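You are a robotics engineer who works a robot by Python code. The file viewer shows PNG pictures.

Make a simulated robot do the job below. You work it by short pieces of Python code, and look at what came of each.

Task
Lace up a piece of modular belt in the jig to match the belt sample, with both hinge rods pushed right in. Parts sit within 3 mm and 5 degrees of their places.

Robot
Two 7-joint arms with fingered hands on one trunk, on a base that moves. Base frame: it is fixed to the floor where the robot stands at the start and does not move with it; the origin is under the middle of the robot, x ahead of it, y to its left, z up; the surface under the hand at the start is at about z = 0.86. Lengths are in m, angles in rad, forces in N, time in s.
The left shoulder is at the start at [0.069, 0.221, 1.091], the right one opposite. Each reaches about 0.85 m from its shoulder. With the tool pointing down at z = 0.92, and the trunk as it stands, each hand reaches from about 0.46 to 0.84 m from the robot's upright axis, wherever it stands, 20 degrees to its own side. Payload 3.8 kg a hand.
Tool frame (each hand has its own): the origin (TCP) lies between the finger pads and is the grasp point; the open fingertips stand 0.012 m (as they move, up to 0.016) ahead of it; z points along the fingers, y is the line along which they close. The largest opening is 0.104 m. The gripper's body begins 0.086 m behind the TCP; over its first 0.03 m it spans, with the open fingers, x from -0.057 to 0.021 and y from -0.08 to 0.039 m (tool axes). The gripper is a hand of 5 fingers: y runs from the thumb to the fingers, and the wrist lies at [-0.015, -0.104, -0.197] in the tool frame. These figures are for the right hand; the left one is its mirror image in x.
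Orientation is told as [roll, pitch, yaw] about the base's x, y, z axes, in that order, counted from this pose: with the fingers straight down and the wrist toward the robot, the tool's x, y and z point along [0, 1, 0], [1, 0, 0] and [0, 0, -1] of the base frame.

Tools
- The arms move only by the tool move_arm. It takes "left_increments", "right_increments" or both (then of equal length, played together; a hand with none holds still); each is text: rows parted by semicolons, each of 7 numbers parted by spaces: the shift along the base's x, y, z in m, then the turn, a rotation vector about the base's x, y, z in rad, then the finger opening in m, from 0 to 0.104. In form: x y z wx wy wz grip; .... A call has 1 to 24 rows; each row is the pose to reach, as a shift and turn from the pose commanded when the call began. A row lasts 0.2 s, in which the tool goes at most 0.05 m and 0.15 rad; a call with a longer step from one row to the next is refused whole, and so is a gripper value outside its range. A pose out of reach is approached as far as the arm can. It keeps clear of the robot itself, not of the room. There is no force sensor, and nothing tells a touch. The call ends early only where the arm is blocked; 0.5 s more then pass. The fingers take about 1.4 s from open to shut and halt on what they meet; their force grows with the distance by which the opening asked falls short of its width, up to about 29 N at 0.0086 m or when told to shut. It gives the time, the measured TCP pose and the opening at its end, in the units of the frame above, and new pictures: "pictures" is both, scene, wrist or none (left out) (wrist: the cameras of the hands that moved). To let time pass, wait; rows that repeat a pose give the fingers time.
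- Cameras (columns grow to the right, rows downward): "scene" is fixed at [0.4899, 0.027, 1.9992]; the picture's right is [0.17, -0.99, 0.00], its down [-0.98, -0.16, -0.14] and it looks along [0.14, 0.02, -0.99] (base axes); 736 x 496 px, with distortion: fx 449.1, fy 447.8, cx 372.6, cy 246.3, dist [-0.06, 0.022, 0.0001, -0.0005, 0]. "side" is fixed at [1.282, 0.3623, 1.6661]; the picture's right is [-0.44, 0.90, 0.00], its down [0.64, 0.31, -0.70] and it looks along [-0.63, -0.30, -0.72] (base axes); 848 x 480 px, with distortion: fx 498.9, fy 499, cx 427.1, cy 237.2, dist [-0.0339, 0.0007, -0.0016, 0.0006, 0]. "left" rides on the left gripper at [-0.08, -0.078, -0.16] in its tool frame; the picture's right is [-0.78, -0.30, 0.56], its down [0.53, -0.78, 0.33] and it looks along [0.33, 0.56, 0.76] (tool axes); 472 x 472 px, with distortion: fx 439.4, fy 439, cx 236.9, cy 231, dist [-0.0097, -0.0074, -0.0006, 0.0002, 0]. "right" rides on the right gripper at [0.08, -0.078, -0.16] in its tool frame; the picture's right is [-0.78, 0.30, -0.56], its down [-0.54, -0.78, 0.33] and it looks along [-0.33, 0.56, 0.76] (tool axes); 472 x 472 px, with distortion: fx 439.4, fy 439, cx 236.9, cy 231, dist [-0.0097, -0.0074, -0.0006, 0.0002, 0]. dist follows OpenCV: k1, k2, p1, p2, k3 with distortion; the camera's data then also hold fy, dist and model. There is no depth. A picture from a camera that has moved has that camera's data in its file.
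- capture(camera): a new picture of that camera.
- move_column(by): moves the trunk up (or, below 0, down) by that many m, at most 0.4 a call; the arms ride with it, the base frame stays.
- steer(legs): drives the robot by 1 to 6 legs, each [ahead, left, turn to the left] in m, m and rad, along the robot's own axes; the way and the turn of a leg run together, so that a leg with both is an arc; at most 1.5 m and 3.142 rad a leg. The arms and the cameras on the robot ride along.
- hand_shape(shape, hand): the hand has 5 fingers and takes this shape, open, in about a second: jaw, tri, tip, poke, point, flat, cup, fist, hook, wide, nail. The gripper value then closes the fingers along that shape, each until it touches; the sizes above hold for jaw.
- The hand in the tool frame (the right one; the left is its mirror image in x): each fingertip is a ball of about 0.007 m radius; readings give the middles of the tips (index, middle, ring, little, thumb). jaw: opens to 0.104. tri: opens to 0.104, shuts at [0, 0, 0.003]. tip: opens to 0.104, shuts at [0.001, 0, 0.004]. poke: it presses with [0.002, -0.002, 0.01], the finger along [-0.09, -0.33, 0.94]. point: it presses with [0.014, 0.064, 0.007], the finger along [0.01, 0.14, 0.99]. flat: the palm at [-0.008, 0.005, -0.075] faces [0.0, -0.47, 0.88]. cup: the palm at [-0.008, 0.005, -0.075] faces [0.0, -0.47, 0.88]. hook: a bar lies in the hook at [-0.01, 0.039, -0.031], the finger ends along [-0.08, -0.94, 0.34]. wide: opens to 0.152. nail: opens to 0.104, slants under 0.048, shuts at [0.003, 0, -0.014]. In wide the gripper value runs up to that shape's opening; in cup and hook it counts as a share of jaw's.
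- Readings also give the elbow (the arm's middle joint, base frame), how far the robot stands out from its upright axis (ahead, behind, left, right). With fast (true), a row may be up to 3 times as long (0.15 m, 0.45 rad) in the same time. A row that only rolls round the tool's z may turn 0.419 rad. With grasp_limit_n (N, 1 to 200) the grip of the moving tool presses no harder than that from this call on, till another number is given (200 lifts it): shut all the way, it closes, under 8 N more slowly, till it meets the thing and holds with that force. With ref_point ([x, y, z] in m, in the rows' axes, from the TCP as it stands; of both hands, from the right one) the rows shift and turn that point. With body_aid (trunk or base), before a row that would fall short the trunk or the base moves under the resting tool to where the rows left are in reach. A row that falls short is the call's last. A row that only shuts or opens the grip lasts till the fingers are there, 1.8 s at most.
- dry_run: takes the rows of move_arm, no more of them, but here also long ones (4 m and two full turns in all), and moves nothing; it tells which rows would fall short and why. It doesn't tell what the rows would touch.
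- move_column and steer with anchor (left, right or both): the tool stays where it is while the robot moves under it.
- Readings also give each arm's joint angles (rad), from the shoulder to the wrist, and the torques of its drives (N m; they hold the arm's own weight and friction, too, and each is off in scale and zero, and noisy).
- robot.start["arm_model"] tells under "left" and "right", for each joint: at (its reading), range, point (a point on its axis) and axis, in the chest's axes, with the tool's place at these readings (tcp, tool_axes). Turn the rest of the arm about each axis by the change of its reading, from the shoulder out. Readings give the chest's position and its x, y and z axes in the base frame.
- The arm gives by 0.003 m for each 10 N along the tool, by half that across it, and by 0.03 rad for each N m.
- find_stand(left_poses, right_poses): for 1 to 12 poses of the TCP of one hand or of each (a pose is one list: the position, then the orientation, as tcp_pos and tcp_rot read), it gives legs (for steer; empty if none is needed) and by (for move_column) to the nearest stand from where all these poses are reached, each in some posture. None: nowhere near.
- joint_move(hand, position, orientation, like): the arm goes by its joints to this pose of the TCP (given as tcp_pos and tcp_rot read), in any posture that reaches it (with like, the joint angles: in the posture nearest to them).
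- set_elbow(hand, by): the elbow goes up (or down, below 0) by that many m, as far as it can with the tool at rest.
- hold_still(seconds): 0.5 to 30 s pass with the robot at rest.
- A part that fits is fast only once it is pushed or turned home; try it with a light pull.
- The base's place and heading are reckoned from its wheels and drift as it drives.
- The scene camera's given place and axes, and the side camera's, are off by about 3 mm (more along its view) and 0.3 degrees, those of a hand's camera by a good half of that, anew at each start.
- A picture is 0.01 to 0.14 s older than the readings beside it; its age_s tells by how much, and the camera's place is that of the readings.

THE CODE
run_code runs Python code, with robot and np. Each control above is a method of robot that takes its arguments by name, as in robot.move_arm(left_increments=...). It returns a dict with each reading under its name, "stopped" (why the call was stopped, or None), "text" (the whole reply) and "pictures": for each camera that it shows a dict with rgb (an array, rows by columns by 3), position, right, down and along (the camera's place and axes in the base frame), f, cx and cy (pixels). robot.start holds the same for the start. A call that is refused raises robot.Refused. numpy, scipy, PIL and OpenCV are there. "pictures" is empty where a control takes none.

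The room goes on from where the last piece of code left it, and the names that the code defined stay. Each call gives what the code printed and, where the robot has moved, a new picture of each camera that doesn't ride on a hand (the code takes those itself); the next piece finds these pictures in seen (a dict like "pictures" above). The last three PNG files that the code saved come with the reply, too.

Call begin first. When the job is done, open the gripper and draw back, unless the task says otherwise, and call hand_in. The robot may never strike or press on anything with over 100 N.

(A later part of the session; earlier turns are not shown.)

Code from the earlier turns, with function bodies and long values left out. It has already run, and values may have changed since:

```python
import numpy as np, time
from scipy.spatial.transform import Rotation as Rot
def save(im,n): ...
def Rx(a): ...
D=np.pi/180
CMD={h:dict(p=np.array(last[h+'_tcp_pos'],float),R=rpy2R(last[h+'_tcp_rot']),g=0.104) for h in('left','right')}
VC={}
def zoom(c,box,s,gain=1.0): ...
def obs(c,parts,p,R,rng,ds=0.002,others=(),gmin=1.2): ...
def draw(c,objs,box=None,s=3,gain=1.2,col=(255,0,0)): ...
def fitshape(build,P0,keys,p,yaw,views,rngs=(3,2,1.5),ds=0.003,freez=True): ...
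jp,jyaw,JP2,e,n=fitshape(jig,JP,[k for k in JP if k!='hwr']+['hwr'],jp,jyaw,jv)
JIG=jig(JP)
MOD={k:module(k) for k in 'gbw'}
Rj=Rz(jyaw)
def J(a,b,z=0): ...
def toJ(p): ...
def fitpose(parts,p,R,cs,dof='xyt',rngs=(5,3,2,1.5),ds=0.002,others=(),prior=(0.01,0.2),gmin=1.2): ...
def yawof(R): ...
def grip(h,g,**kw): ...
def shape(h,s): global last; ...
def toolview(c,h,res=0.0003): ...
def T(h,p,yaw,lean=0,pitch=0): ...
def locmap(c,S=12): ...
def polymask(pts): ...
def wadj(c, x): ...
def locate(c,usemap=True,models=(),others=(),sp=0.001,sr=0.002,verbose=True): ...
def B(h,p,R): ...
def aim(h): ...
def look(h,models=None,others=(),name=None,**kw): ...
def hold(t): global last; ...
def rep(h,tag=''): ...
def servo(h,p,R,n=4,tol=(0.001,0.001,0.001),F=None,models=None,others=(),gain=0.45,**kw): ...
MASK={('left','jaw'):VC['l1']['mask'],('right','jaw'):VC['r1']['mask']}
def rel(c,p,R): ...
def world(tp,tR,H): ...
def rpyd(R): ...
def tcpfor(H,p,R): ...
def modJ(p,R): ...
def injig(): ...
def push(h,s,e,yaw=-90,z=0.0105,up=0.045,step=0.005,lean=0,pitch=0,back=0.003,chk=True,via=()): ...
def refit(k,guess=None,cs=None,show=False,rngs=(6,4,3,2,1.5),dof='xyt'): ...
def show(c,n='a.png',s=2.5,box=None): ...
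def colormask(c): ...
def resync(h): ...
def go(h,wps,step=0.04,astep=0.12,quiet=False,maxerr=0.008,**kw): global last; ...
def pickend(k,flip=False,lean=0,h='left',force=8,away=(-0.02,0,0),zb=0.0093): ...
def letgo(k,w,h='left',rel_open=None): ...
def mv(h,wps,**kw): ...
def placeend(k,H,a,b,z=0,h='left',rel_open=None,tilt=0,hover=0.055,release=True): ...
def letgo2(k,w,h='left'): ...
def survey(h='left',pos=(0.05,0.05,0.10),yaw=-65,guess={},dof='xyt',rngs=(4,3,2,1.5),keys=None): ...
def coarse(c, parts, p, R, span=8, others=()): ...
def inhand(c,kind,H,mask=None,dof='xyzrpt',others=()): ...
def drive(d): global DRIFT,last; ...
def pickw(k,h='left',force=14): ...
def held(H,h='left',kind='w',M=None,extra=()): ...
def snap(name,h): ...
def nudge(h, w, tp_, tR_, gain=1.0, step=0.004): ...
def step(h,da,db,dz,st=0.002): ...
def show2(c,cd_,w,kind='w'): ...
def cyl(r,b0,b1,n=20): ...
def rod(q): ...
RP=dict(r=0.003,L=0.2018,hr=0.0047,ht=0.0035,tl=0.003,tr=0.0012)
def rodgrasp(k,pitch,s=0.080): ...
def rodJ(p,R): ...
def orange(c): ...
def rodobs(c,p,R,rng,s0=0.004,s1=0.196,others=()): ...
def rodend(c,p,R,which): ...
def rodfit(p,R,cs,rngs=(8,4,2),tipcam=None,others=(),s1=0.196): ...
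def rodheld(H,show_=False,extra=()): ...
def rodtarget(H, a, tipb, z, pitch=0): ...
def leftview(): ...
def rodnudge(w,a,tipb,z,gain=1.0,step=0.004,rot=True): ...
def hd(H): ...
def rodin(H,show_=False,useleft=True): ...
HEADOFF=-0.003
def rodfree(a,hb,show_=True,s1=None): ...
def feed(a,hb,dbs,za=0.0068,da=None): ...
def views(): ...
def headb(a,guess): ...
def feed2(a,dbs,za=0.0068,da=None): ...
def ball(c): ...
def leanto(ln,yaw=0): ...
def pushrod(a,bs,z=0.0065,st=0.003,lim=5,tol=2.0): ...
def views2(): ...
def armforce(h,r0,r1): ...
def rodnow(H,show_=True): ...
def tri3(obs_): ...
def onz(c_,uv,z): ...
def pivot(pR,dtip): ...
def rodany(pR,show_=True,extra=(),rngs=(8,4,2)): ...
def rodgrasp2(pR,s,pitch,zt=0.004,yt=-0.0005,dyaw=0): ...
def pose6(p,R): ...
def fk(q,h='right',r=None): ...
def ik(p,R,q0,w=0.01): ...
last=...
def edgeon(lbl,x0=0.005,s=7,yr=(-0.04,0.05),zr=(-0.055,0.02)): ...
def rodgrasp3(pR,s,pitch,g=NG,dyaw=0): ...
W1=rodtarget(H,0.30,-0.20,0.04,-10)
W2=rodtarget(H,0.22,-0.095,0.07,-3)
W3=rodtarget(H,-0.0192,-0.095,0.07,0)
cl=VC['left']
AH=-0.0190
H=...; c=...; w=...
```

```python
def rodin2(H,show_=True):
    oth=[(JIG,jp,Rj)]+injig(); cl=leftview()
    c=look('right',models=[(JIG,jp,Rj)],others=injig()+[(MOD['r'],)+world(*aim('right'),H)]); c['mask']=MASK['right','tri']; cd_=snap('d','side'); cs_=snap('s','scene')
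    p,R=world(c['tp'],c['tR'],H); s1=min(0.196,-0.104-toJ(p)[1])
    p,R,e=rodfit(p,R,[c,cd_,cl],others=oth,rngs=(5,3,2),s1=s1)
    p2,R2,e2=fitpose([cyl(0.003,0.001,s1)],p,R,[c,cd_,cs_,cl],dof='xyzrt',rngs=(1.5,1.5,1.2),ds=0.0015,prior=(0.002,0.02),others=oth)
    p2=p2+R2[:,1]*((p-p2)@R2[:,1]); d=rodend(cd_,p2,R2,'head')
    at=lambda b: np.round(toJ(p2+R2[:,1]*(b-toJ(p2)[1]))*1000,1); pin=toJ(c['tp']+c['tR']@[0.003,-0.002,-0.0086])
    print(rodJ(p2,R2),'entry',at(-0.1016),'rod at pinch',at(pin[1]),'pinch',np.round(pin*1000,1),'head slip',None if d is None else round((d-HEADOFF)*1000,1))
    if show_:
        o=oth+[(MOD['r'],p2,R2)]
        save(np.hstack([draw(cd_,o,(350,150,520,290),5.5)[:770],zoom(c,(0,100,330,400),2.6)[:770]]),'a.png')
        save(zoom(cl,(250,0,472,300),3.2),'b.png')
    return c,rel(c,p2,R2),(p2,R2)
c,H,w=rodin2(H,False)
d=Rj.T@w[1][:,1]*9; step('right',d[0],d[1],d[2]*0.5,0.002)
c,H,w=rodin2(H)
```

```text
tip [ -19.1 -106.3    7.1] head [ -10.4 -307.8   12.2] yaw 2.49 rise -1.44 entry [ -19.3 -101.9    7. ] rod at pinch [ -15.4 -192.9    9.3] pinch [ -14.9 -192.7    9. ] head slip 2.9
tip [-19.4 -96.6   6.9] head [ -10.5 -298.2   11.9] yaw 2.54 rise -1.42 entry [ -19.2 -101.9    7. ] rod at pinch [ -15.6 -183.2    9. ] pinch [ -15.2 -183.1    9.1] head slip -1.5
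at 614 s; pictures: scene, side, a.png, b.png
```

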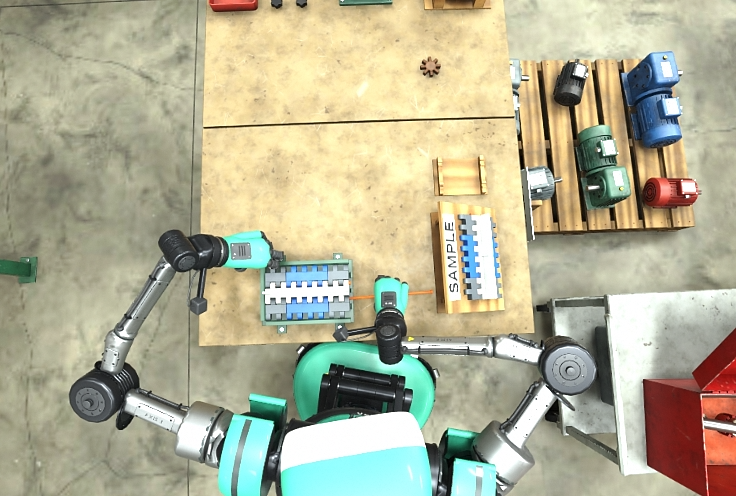

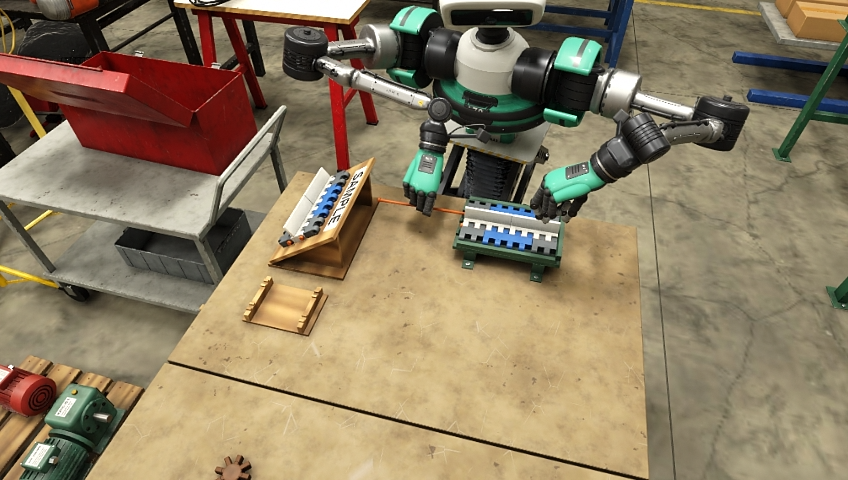

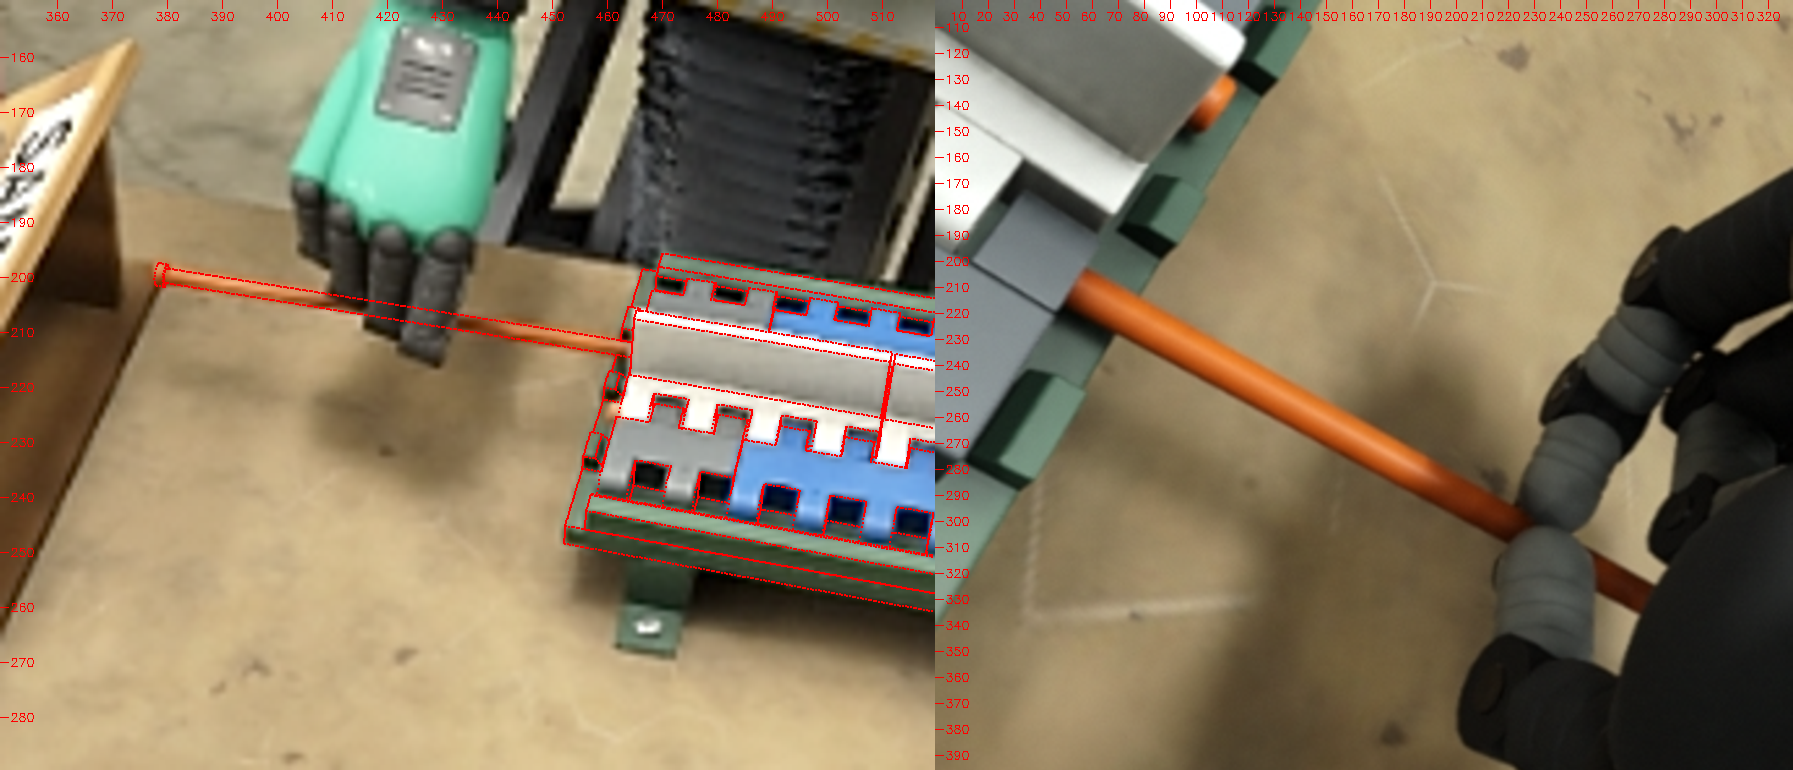

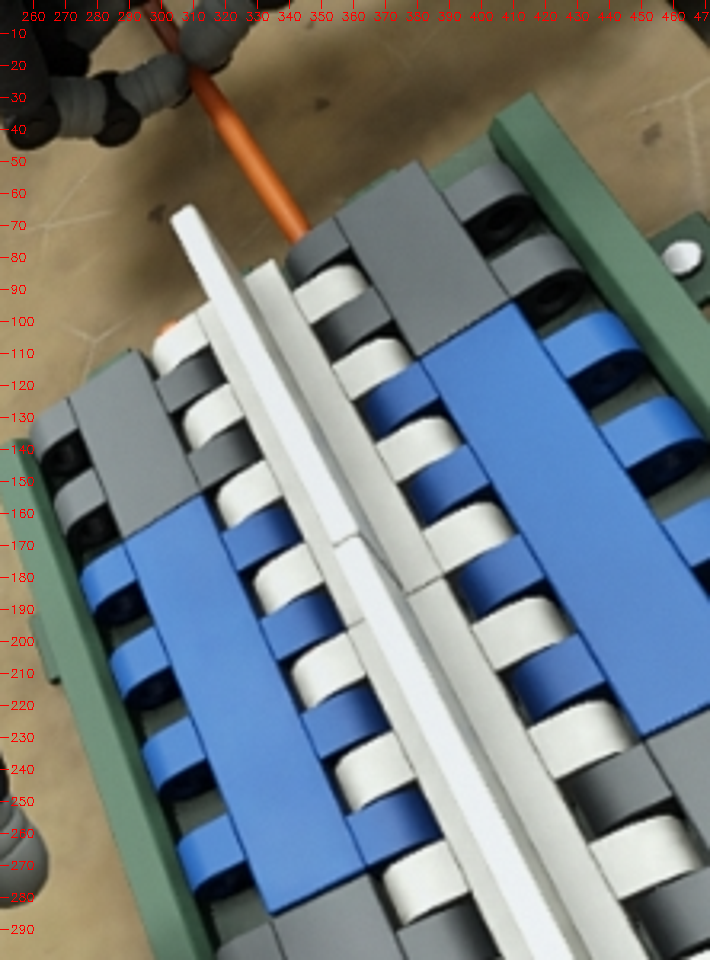

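```python
PG=np.array([0.003,-0.002,-0.0086])
def feed3(w,db,rot=0.0,gain=0.8,a=-0.0192,z=0.007,lim=4,st=0.0025):
    c=VC['right']; pin=c['tp']+c['tR']@PG; rp=w[0]+w[1][:,1]*((pin-w[0])@w[1][:,1]); t=toJ(rp)
    e=np.array([np.clip((a-t[0])*gain,-lim*1e-3,lim*1e-3),db*1e-3,np.clip((z-t[2])*gain,-lim*1e-3,lim*1e-3)])
    dR=Rot.from_rotvec(rot*np.cross(w[1][:,1],Rj[:,1])).as_matrix(); cm=CMD['right']
    pc=cm['p']+cm['R']@PG+Rj@e; Rn=dR@cm['R']
    go('right',[(pc-Rn@PG,Rn,None,st)],quiet=True)
feed3(w,4,rot=0.7,gain=0.9,st=0.0015); c,H,w=rodin2(H,False)
feed3(w,8,rot=0.0); c,H,w=rodin2(H)
```

```text
tip [-19.9 -93.1   7. ] head [ -17.9 -294.9    6.9] yaw 0.57 rise 0.03 entry [ -19.8 -101.6    7. ] rod at pinch [ -19.  -179.7    6.9] pinch [ -18.7 -179.7    7.3] head slip -2.1
tip [-20.  -86.1   7. ] head [ -18.3 -287.9    6.6] yaw 0.48 rise 0.10 entry [ -19.8 -101.6    7. ] rod at pinch [ -19.2 -172.7    6.8] pinch [ -18.9 -172.6    6.9] head slip 1.0
at 617 s; pictures: scene, side, a.png, b.png
```

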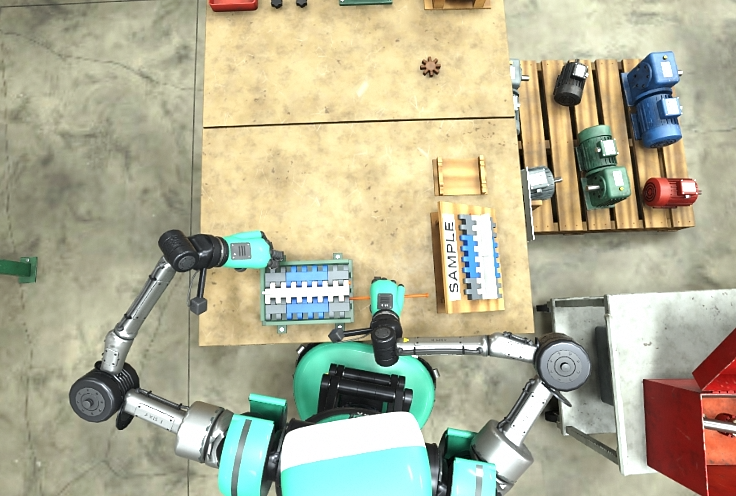

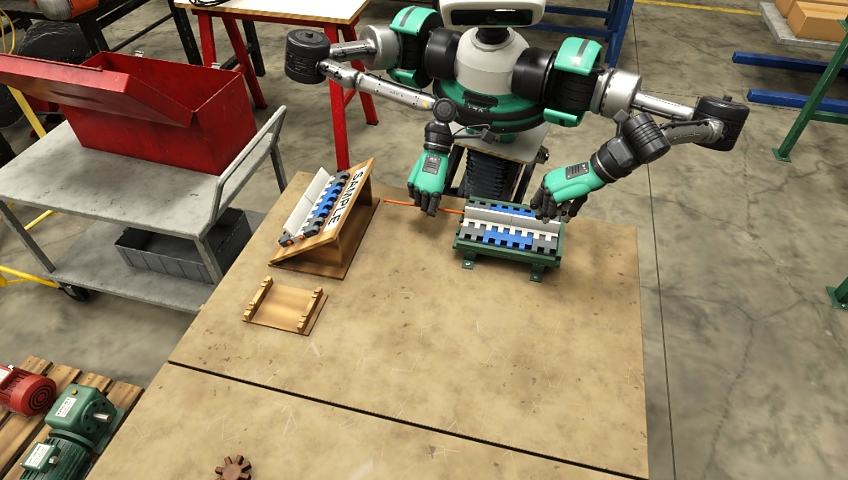

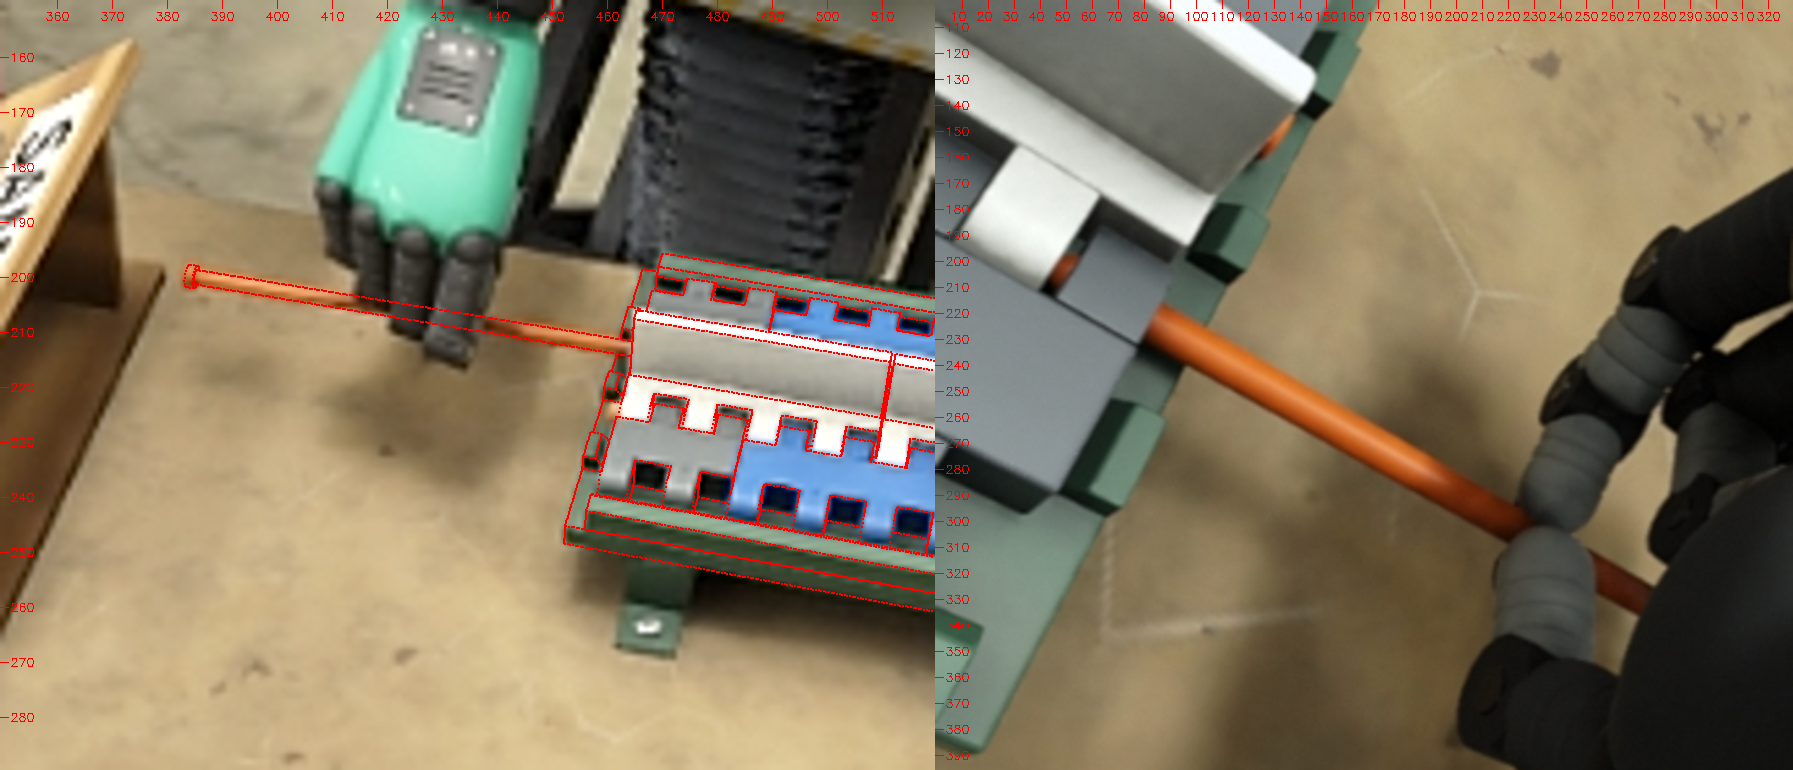

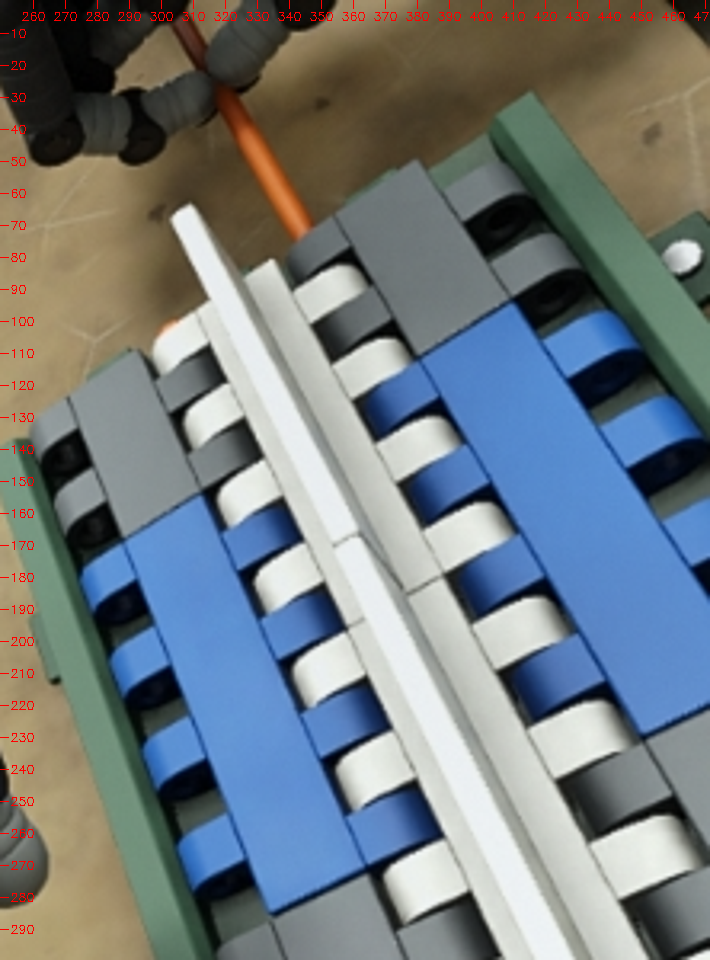

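```python
for db in (12,12):
    feed3(w,db,gain=0.5,lim=0.8,st=0.003); c,H,w=rodin2(H,db==12)
    if abs(w[1][2,1])>0.03: break
```

```text
tip [-19.5 -74.    7. ] head [ -18.9 -275.8    8.7] yaw 0.17 rise -0.47 entry [ -19.5 -101.6    7.2] rod at pinch [ -19.3 -160.6    7.7] pinch [ -18.9 -160.6    8. ] head slip -0.3
tip [-19.5 -62.    7.1] head [ -18.4 -263.8    8. ] yaw 0.31 rise -0.25 entry [ -19.3 -101.6    7.3] rod at pinch [ -19.1 -148.6    7.5] pinch [ -18.7 -148.6    7.7] head slip 0.2
at 619 s; pictures: scene, side, a.png, b.png
```

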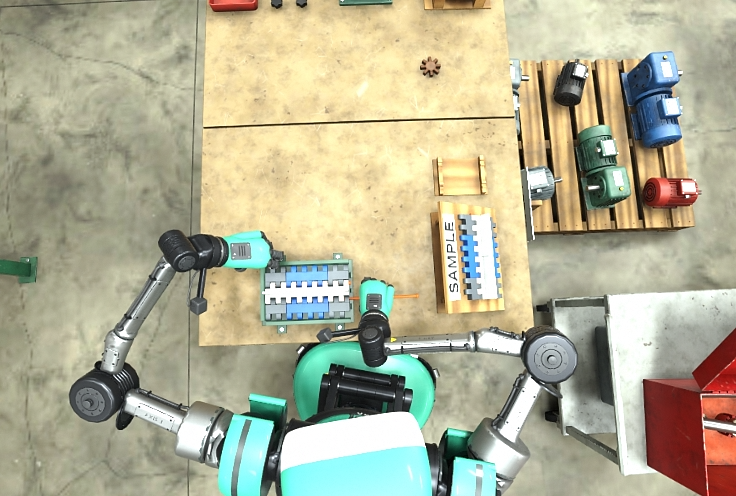

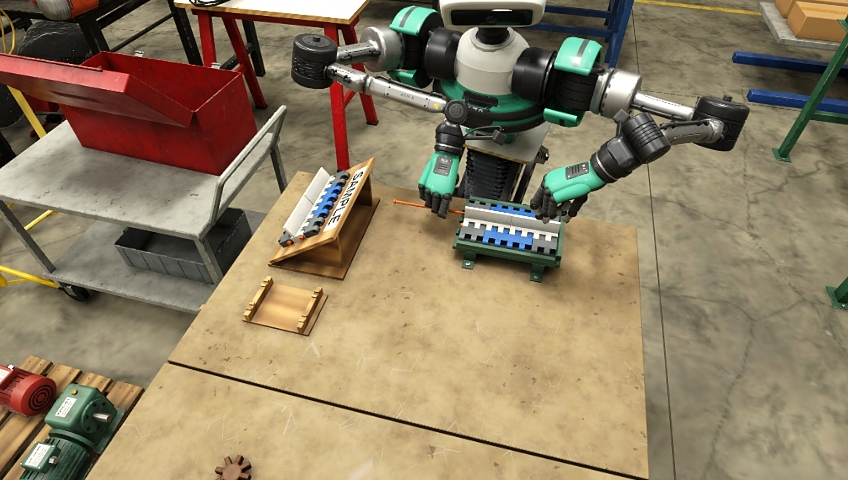

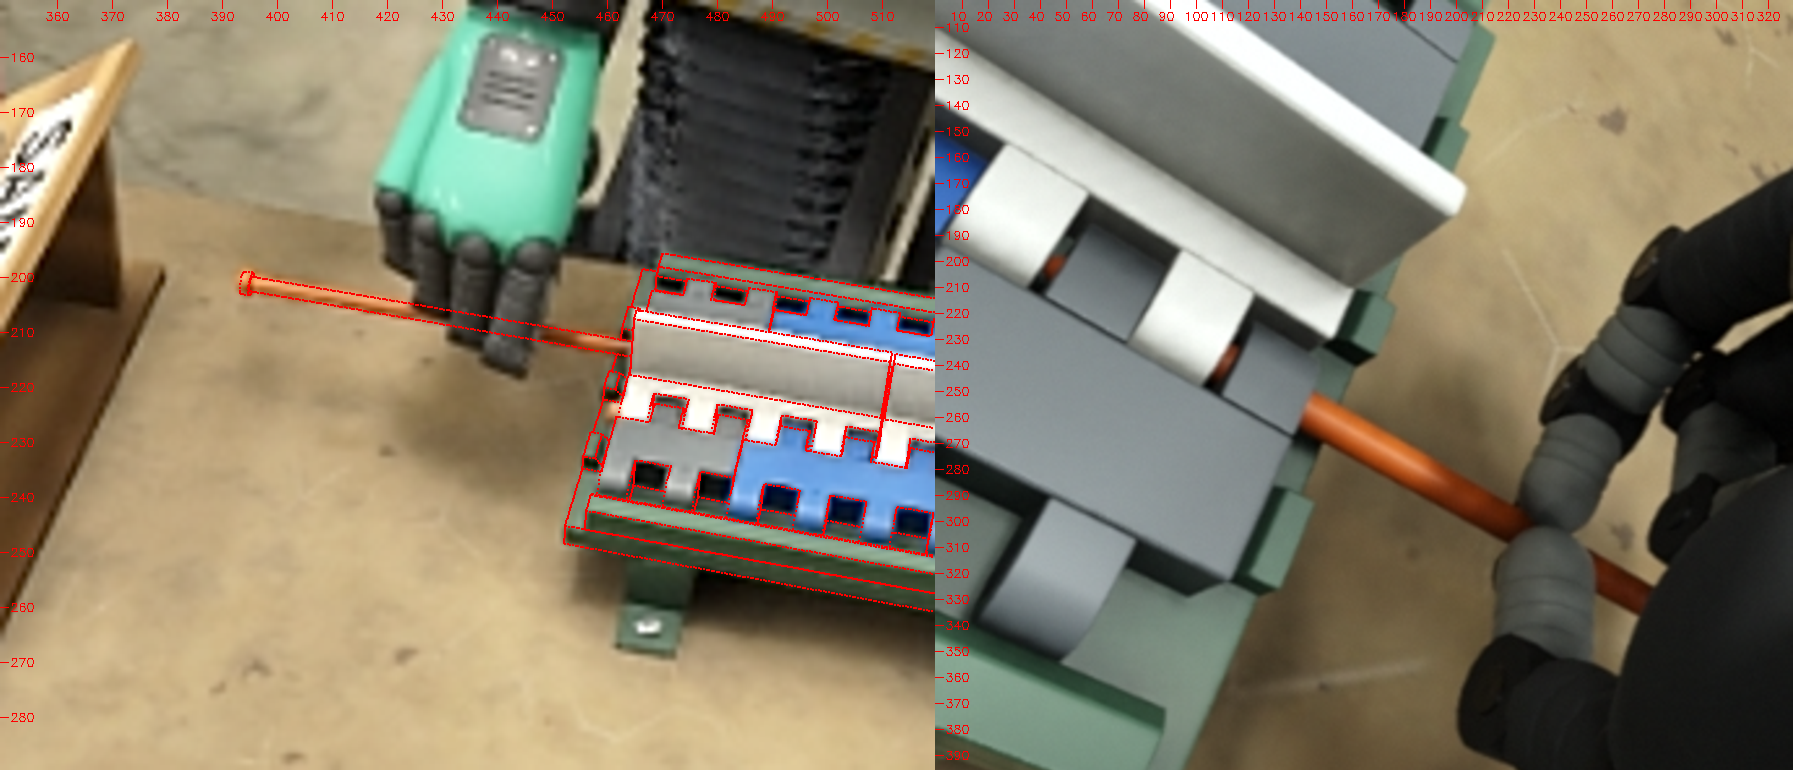

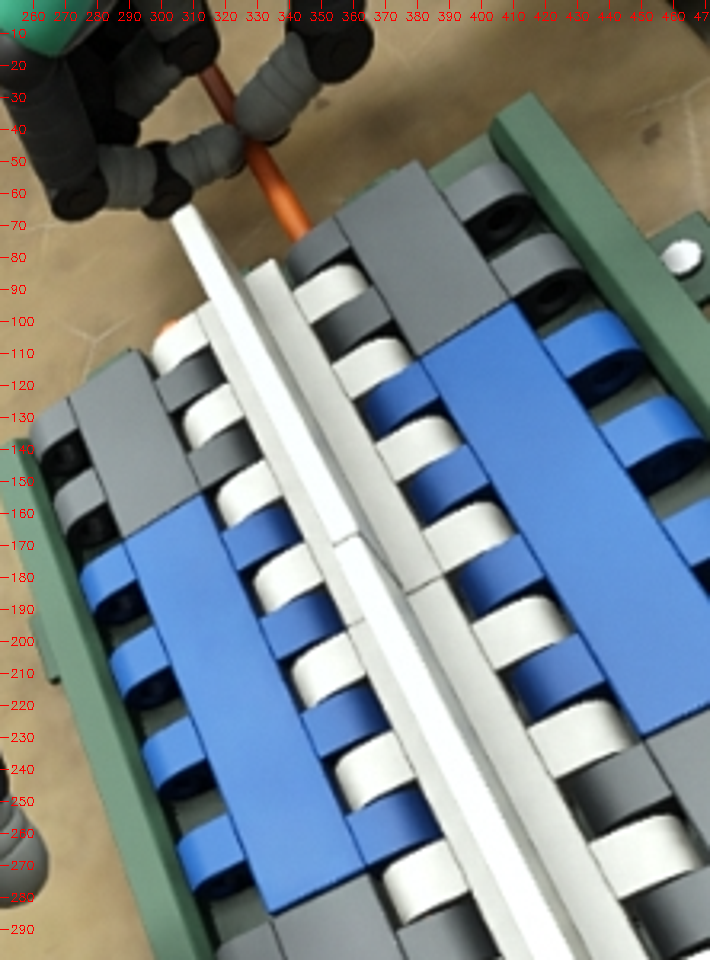

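```python
for db in (12,11):
    feed3(w,db,gain=0.5,lim=0.8,st=0.003,z=0.0068); c,H,w=rodin2(H,db==11)
    if abs(w[1][2,1])>0.03: break
```

```text
tip [-19.7 -50.    7.7] head [ -17.3 -251.8    4.3] yaw 0.68 rise 0.98 entry [ -19.1 -101.6    6.8] rod at pinch [ -18.7 -136.5    6.2] pinch [ -18.4 -136.5    6.7] head slip 0.5
tip [-19.4 -39.    8.7] head [ -17.  -240.7    2.8] yaw 0.68 rise 1.68 entry [ -18.7 -101.7    6.9] rod at pinch [ -18.4 -125.5    6.2] pinch [ -18.  -125.4    6.2] head slip 0.2
at 622 s; pictures: scene, side, a.png, b.png
```

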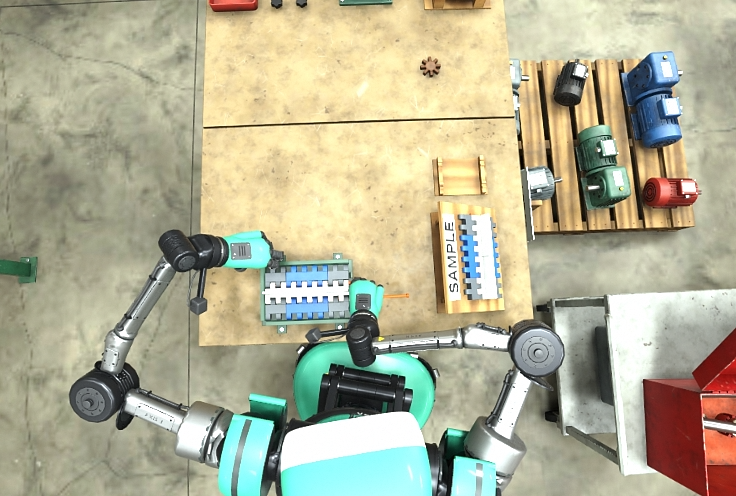

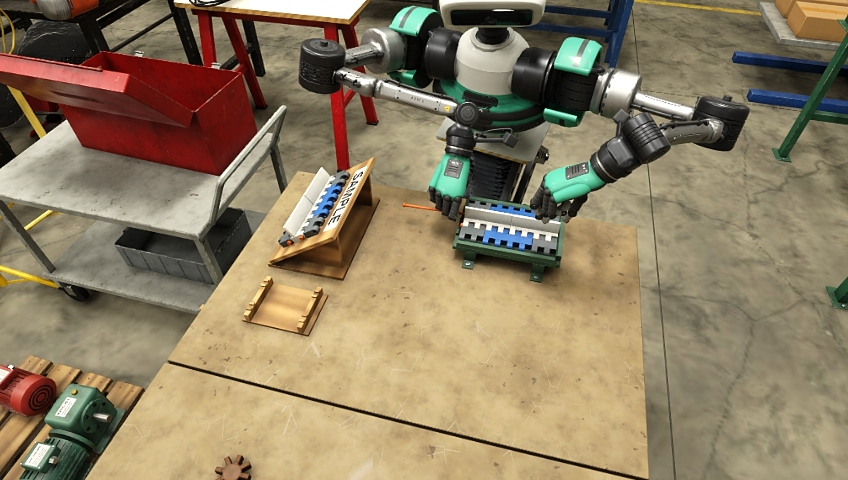

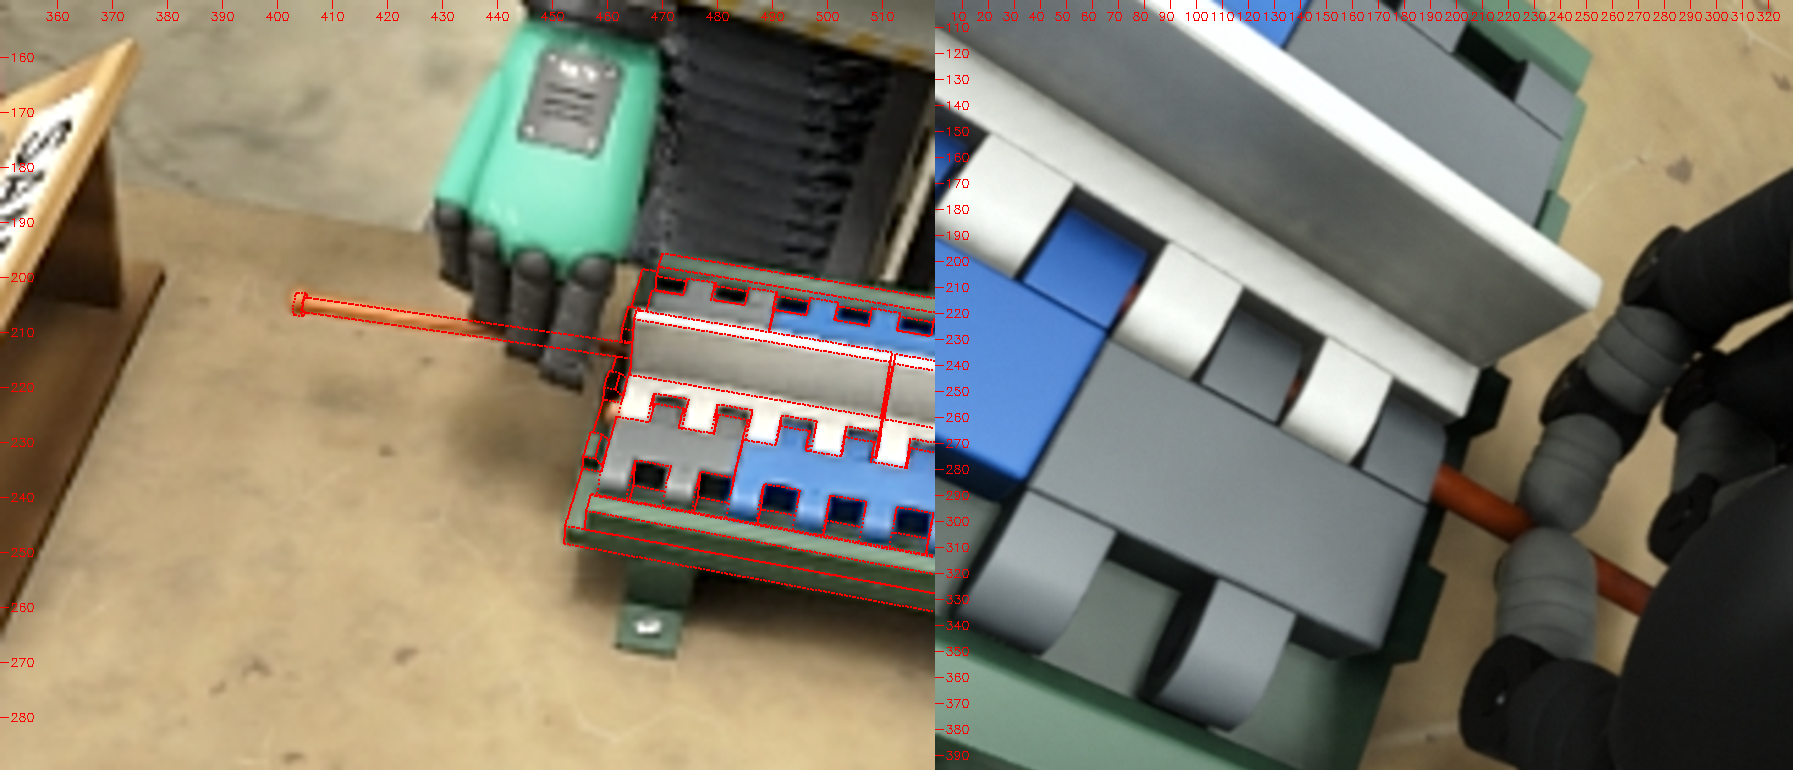

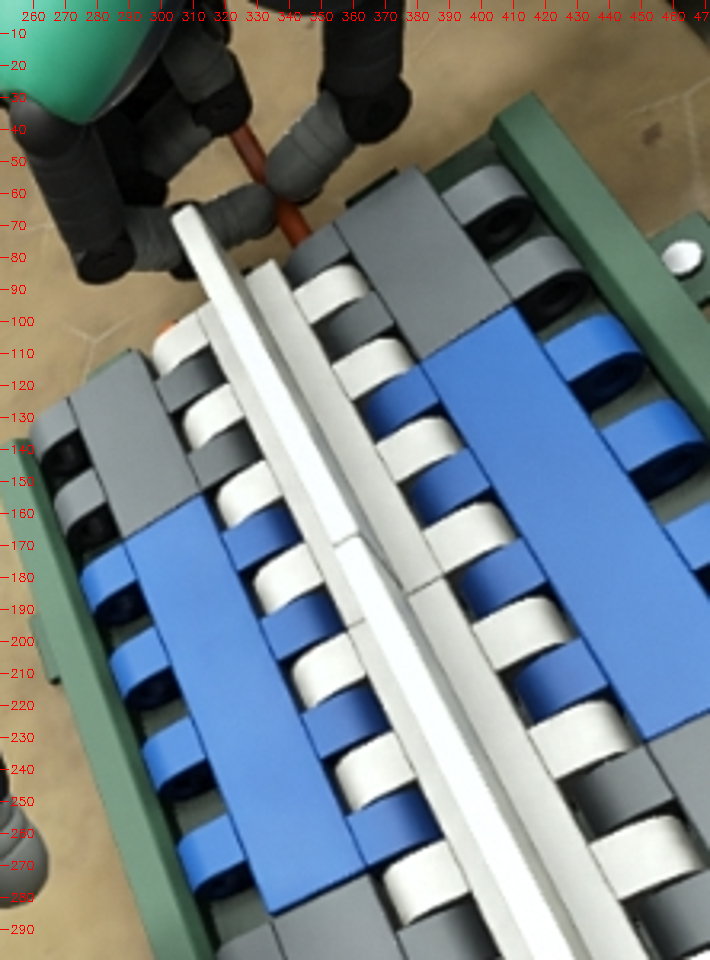

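```python
step('right',0,0,0.6,0.002)
go('right',[(None,None,0.004),(None,None,0.008),(None,None,0.012),(None,None,0.016)],quiet=True)
step('right',-0.8,-62,-2.0,0.01)
c=look('right',others=injig()); H=rel(c,J(-0.0185,-0.2407,0.0035),Rj@Rx(1.3*D))
c,H,w=rodin2(H); hd(H)
```

```text
tip [-19.2 -39.    7.8] head [ -19.1 -240.7    4.4] yaw 0.01 rise 0.98 entry [ -19.1 -101.6    6.8] rod at pinch [ -19.1 -186.8    5.3] pinch [ -21.4 -186.8    6.4] head slip 1.9
   inhand dir° [-2.9  -3.55] axis [ 0.   0.4 -7.3] tip x 150.6 hand rpy [-2.57 -0.15  8.91] cmd [-2.83 -0.15  8.83]
at 627 s; pictures: scene, side, a.png, b.png
```

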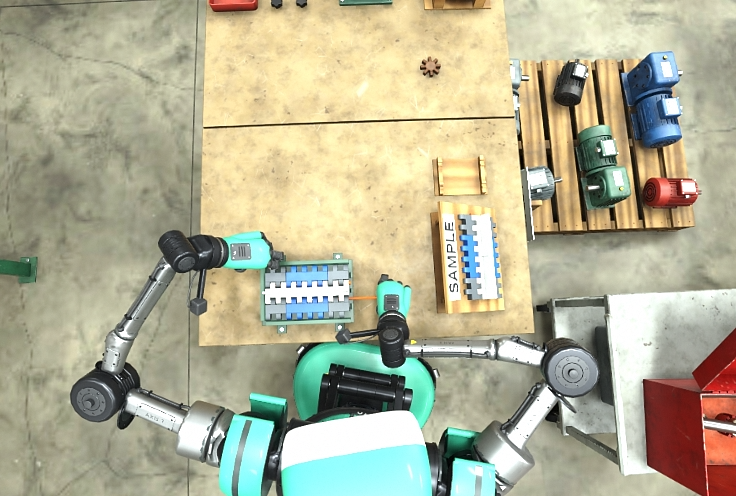

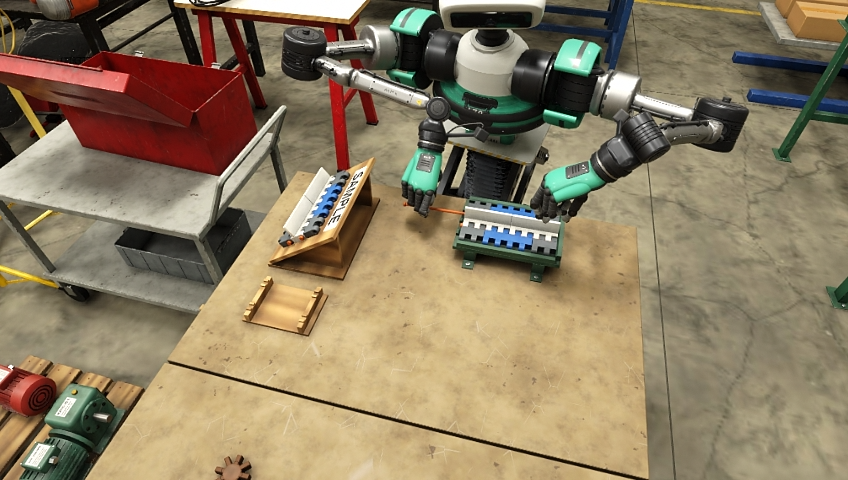

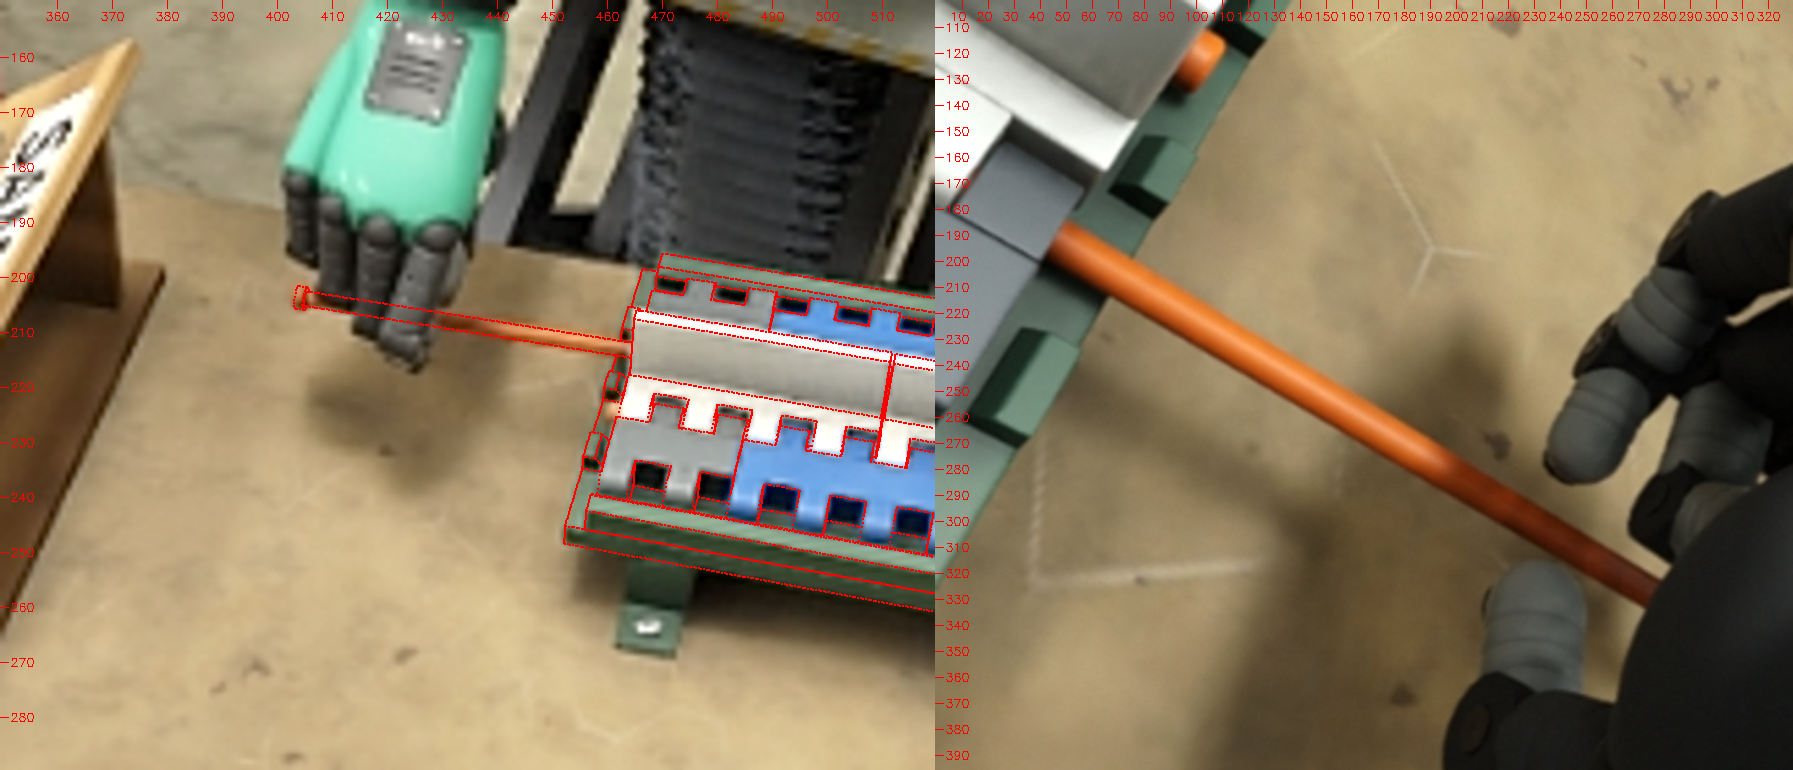

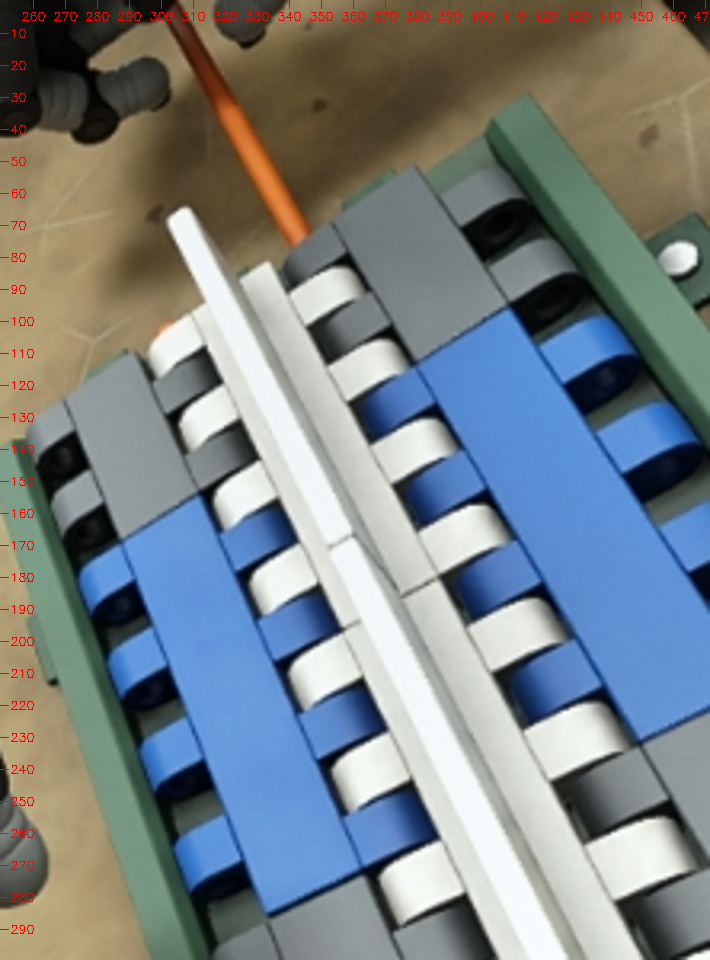

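```python
step('right',1.8,0,-1.4)
c=look('right',others=injig()); H=rel(c,*w); hd(H)
r=grip('right',0.0,grasp_limit_n=5); print(r['right_opening'],np.round(np.array(r['right_fingertips'])[[0,4]]*1000,1).tolist())
c,H,w=rodin2(H); hd(H)
```

```text
inhand dir° [-2.94 -3.56] axis [ 0.  -2.5 -8.1] tip x 150.6 hand rpy [-2.58 -0.09  8.88] cmd [-2.83 -0.15  8.83]
0.0007 [[4.0, 4.7, -12.9], [2.8, -10.9, -15.6]]
tip [-18.6 -38.9   7.8] head [ -19.1 -240.7    4.4] yaw -0.15 rise 0.96 entry [ -18.7 -101.6    6.7] rod at pinch [ -18.9 -187.     5.3] pinch [ -18.5 -187.     5.7] head slip None
   inhand dir° [-2.77 -3.55] axis [ 0.  -2.3 -8. ] tip x 150.7 hand rpy [-2.59 -0.09  8.88] cmd [-2.83 -0.15  8.83]
at 629 s; pictures: scene, side, a.png, b.png
```

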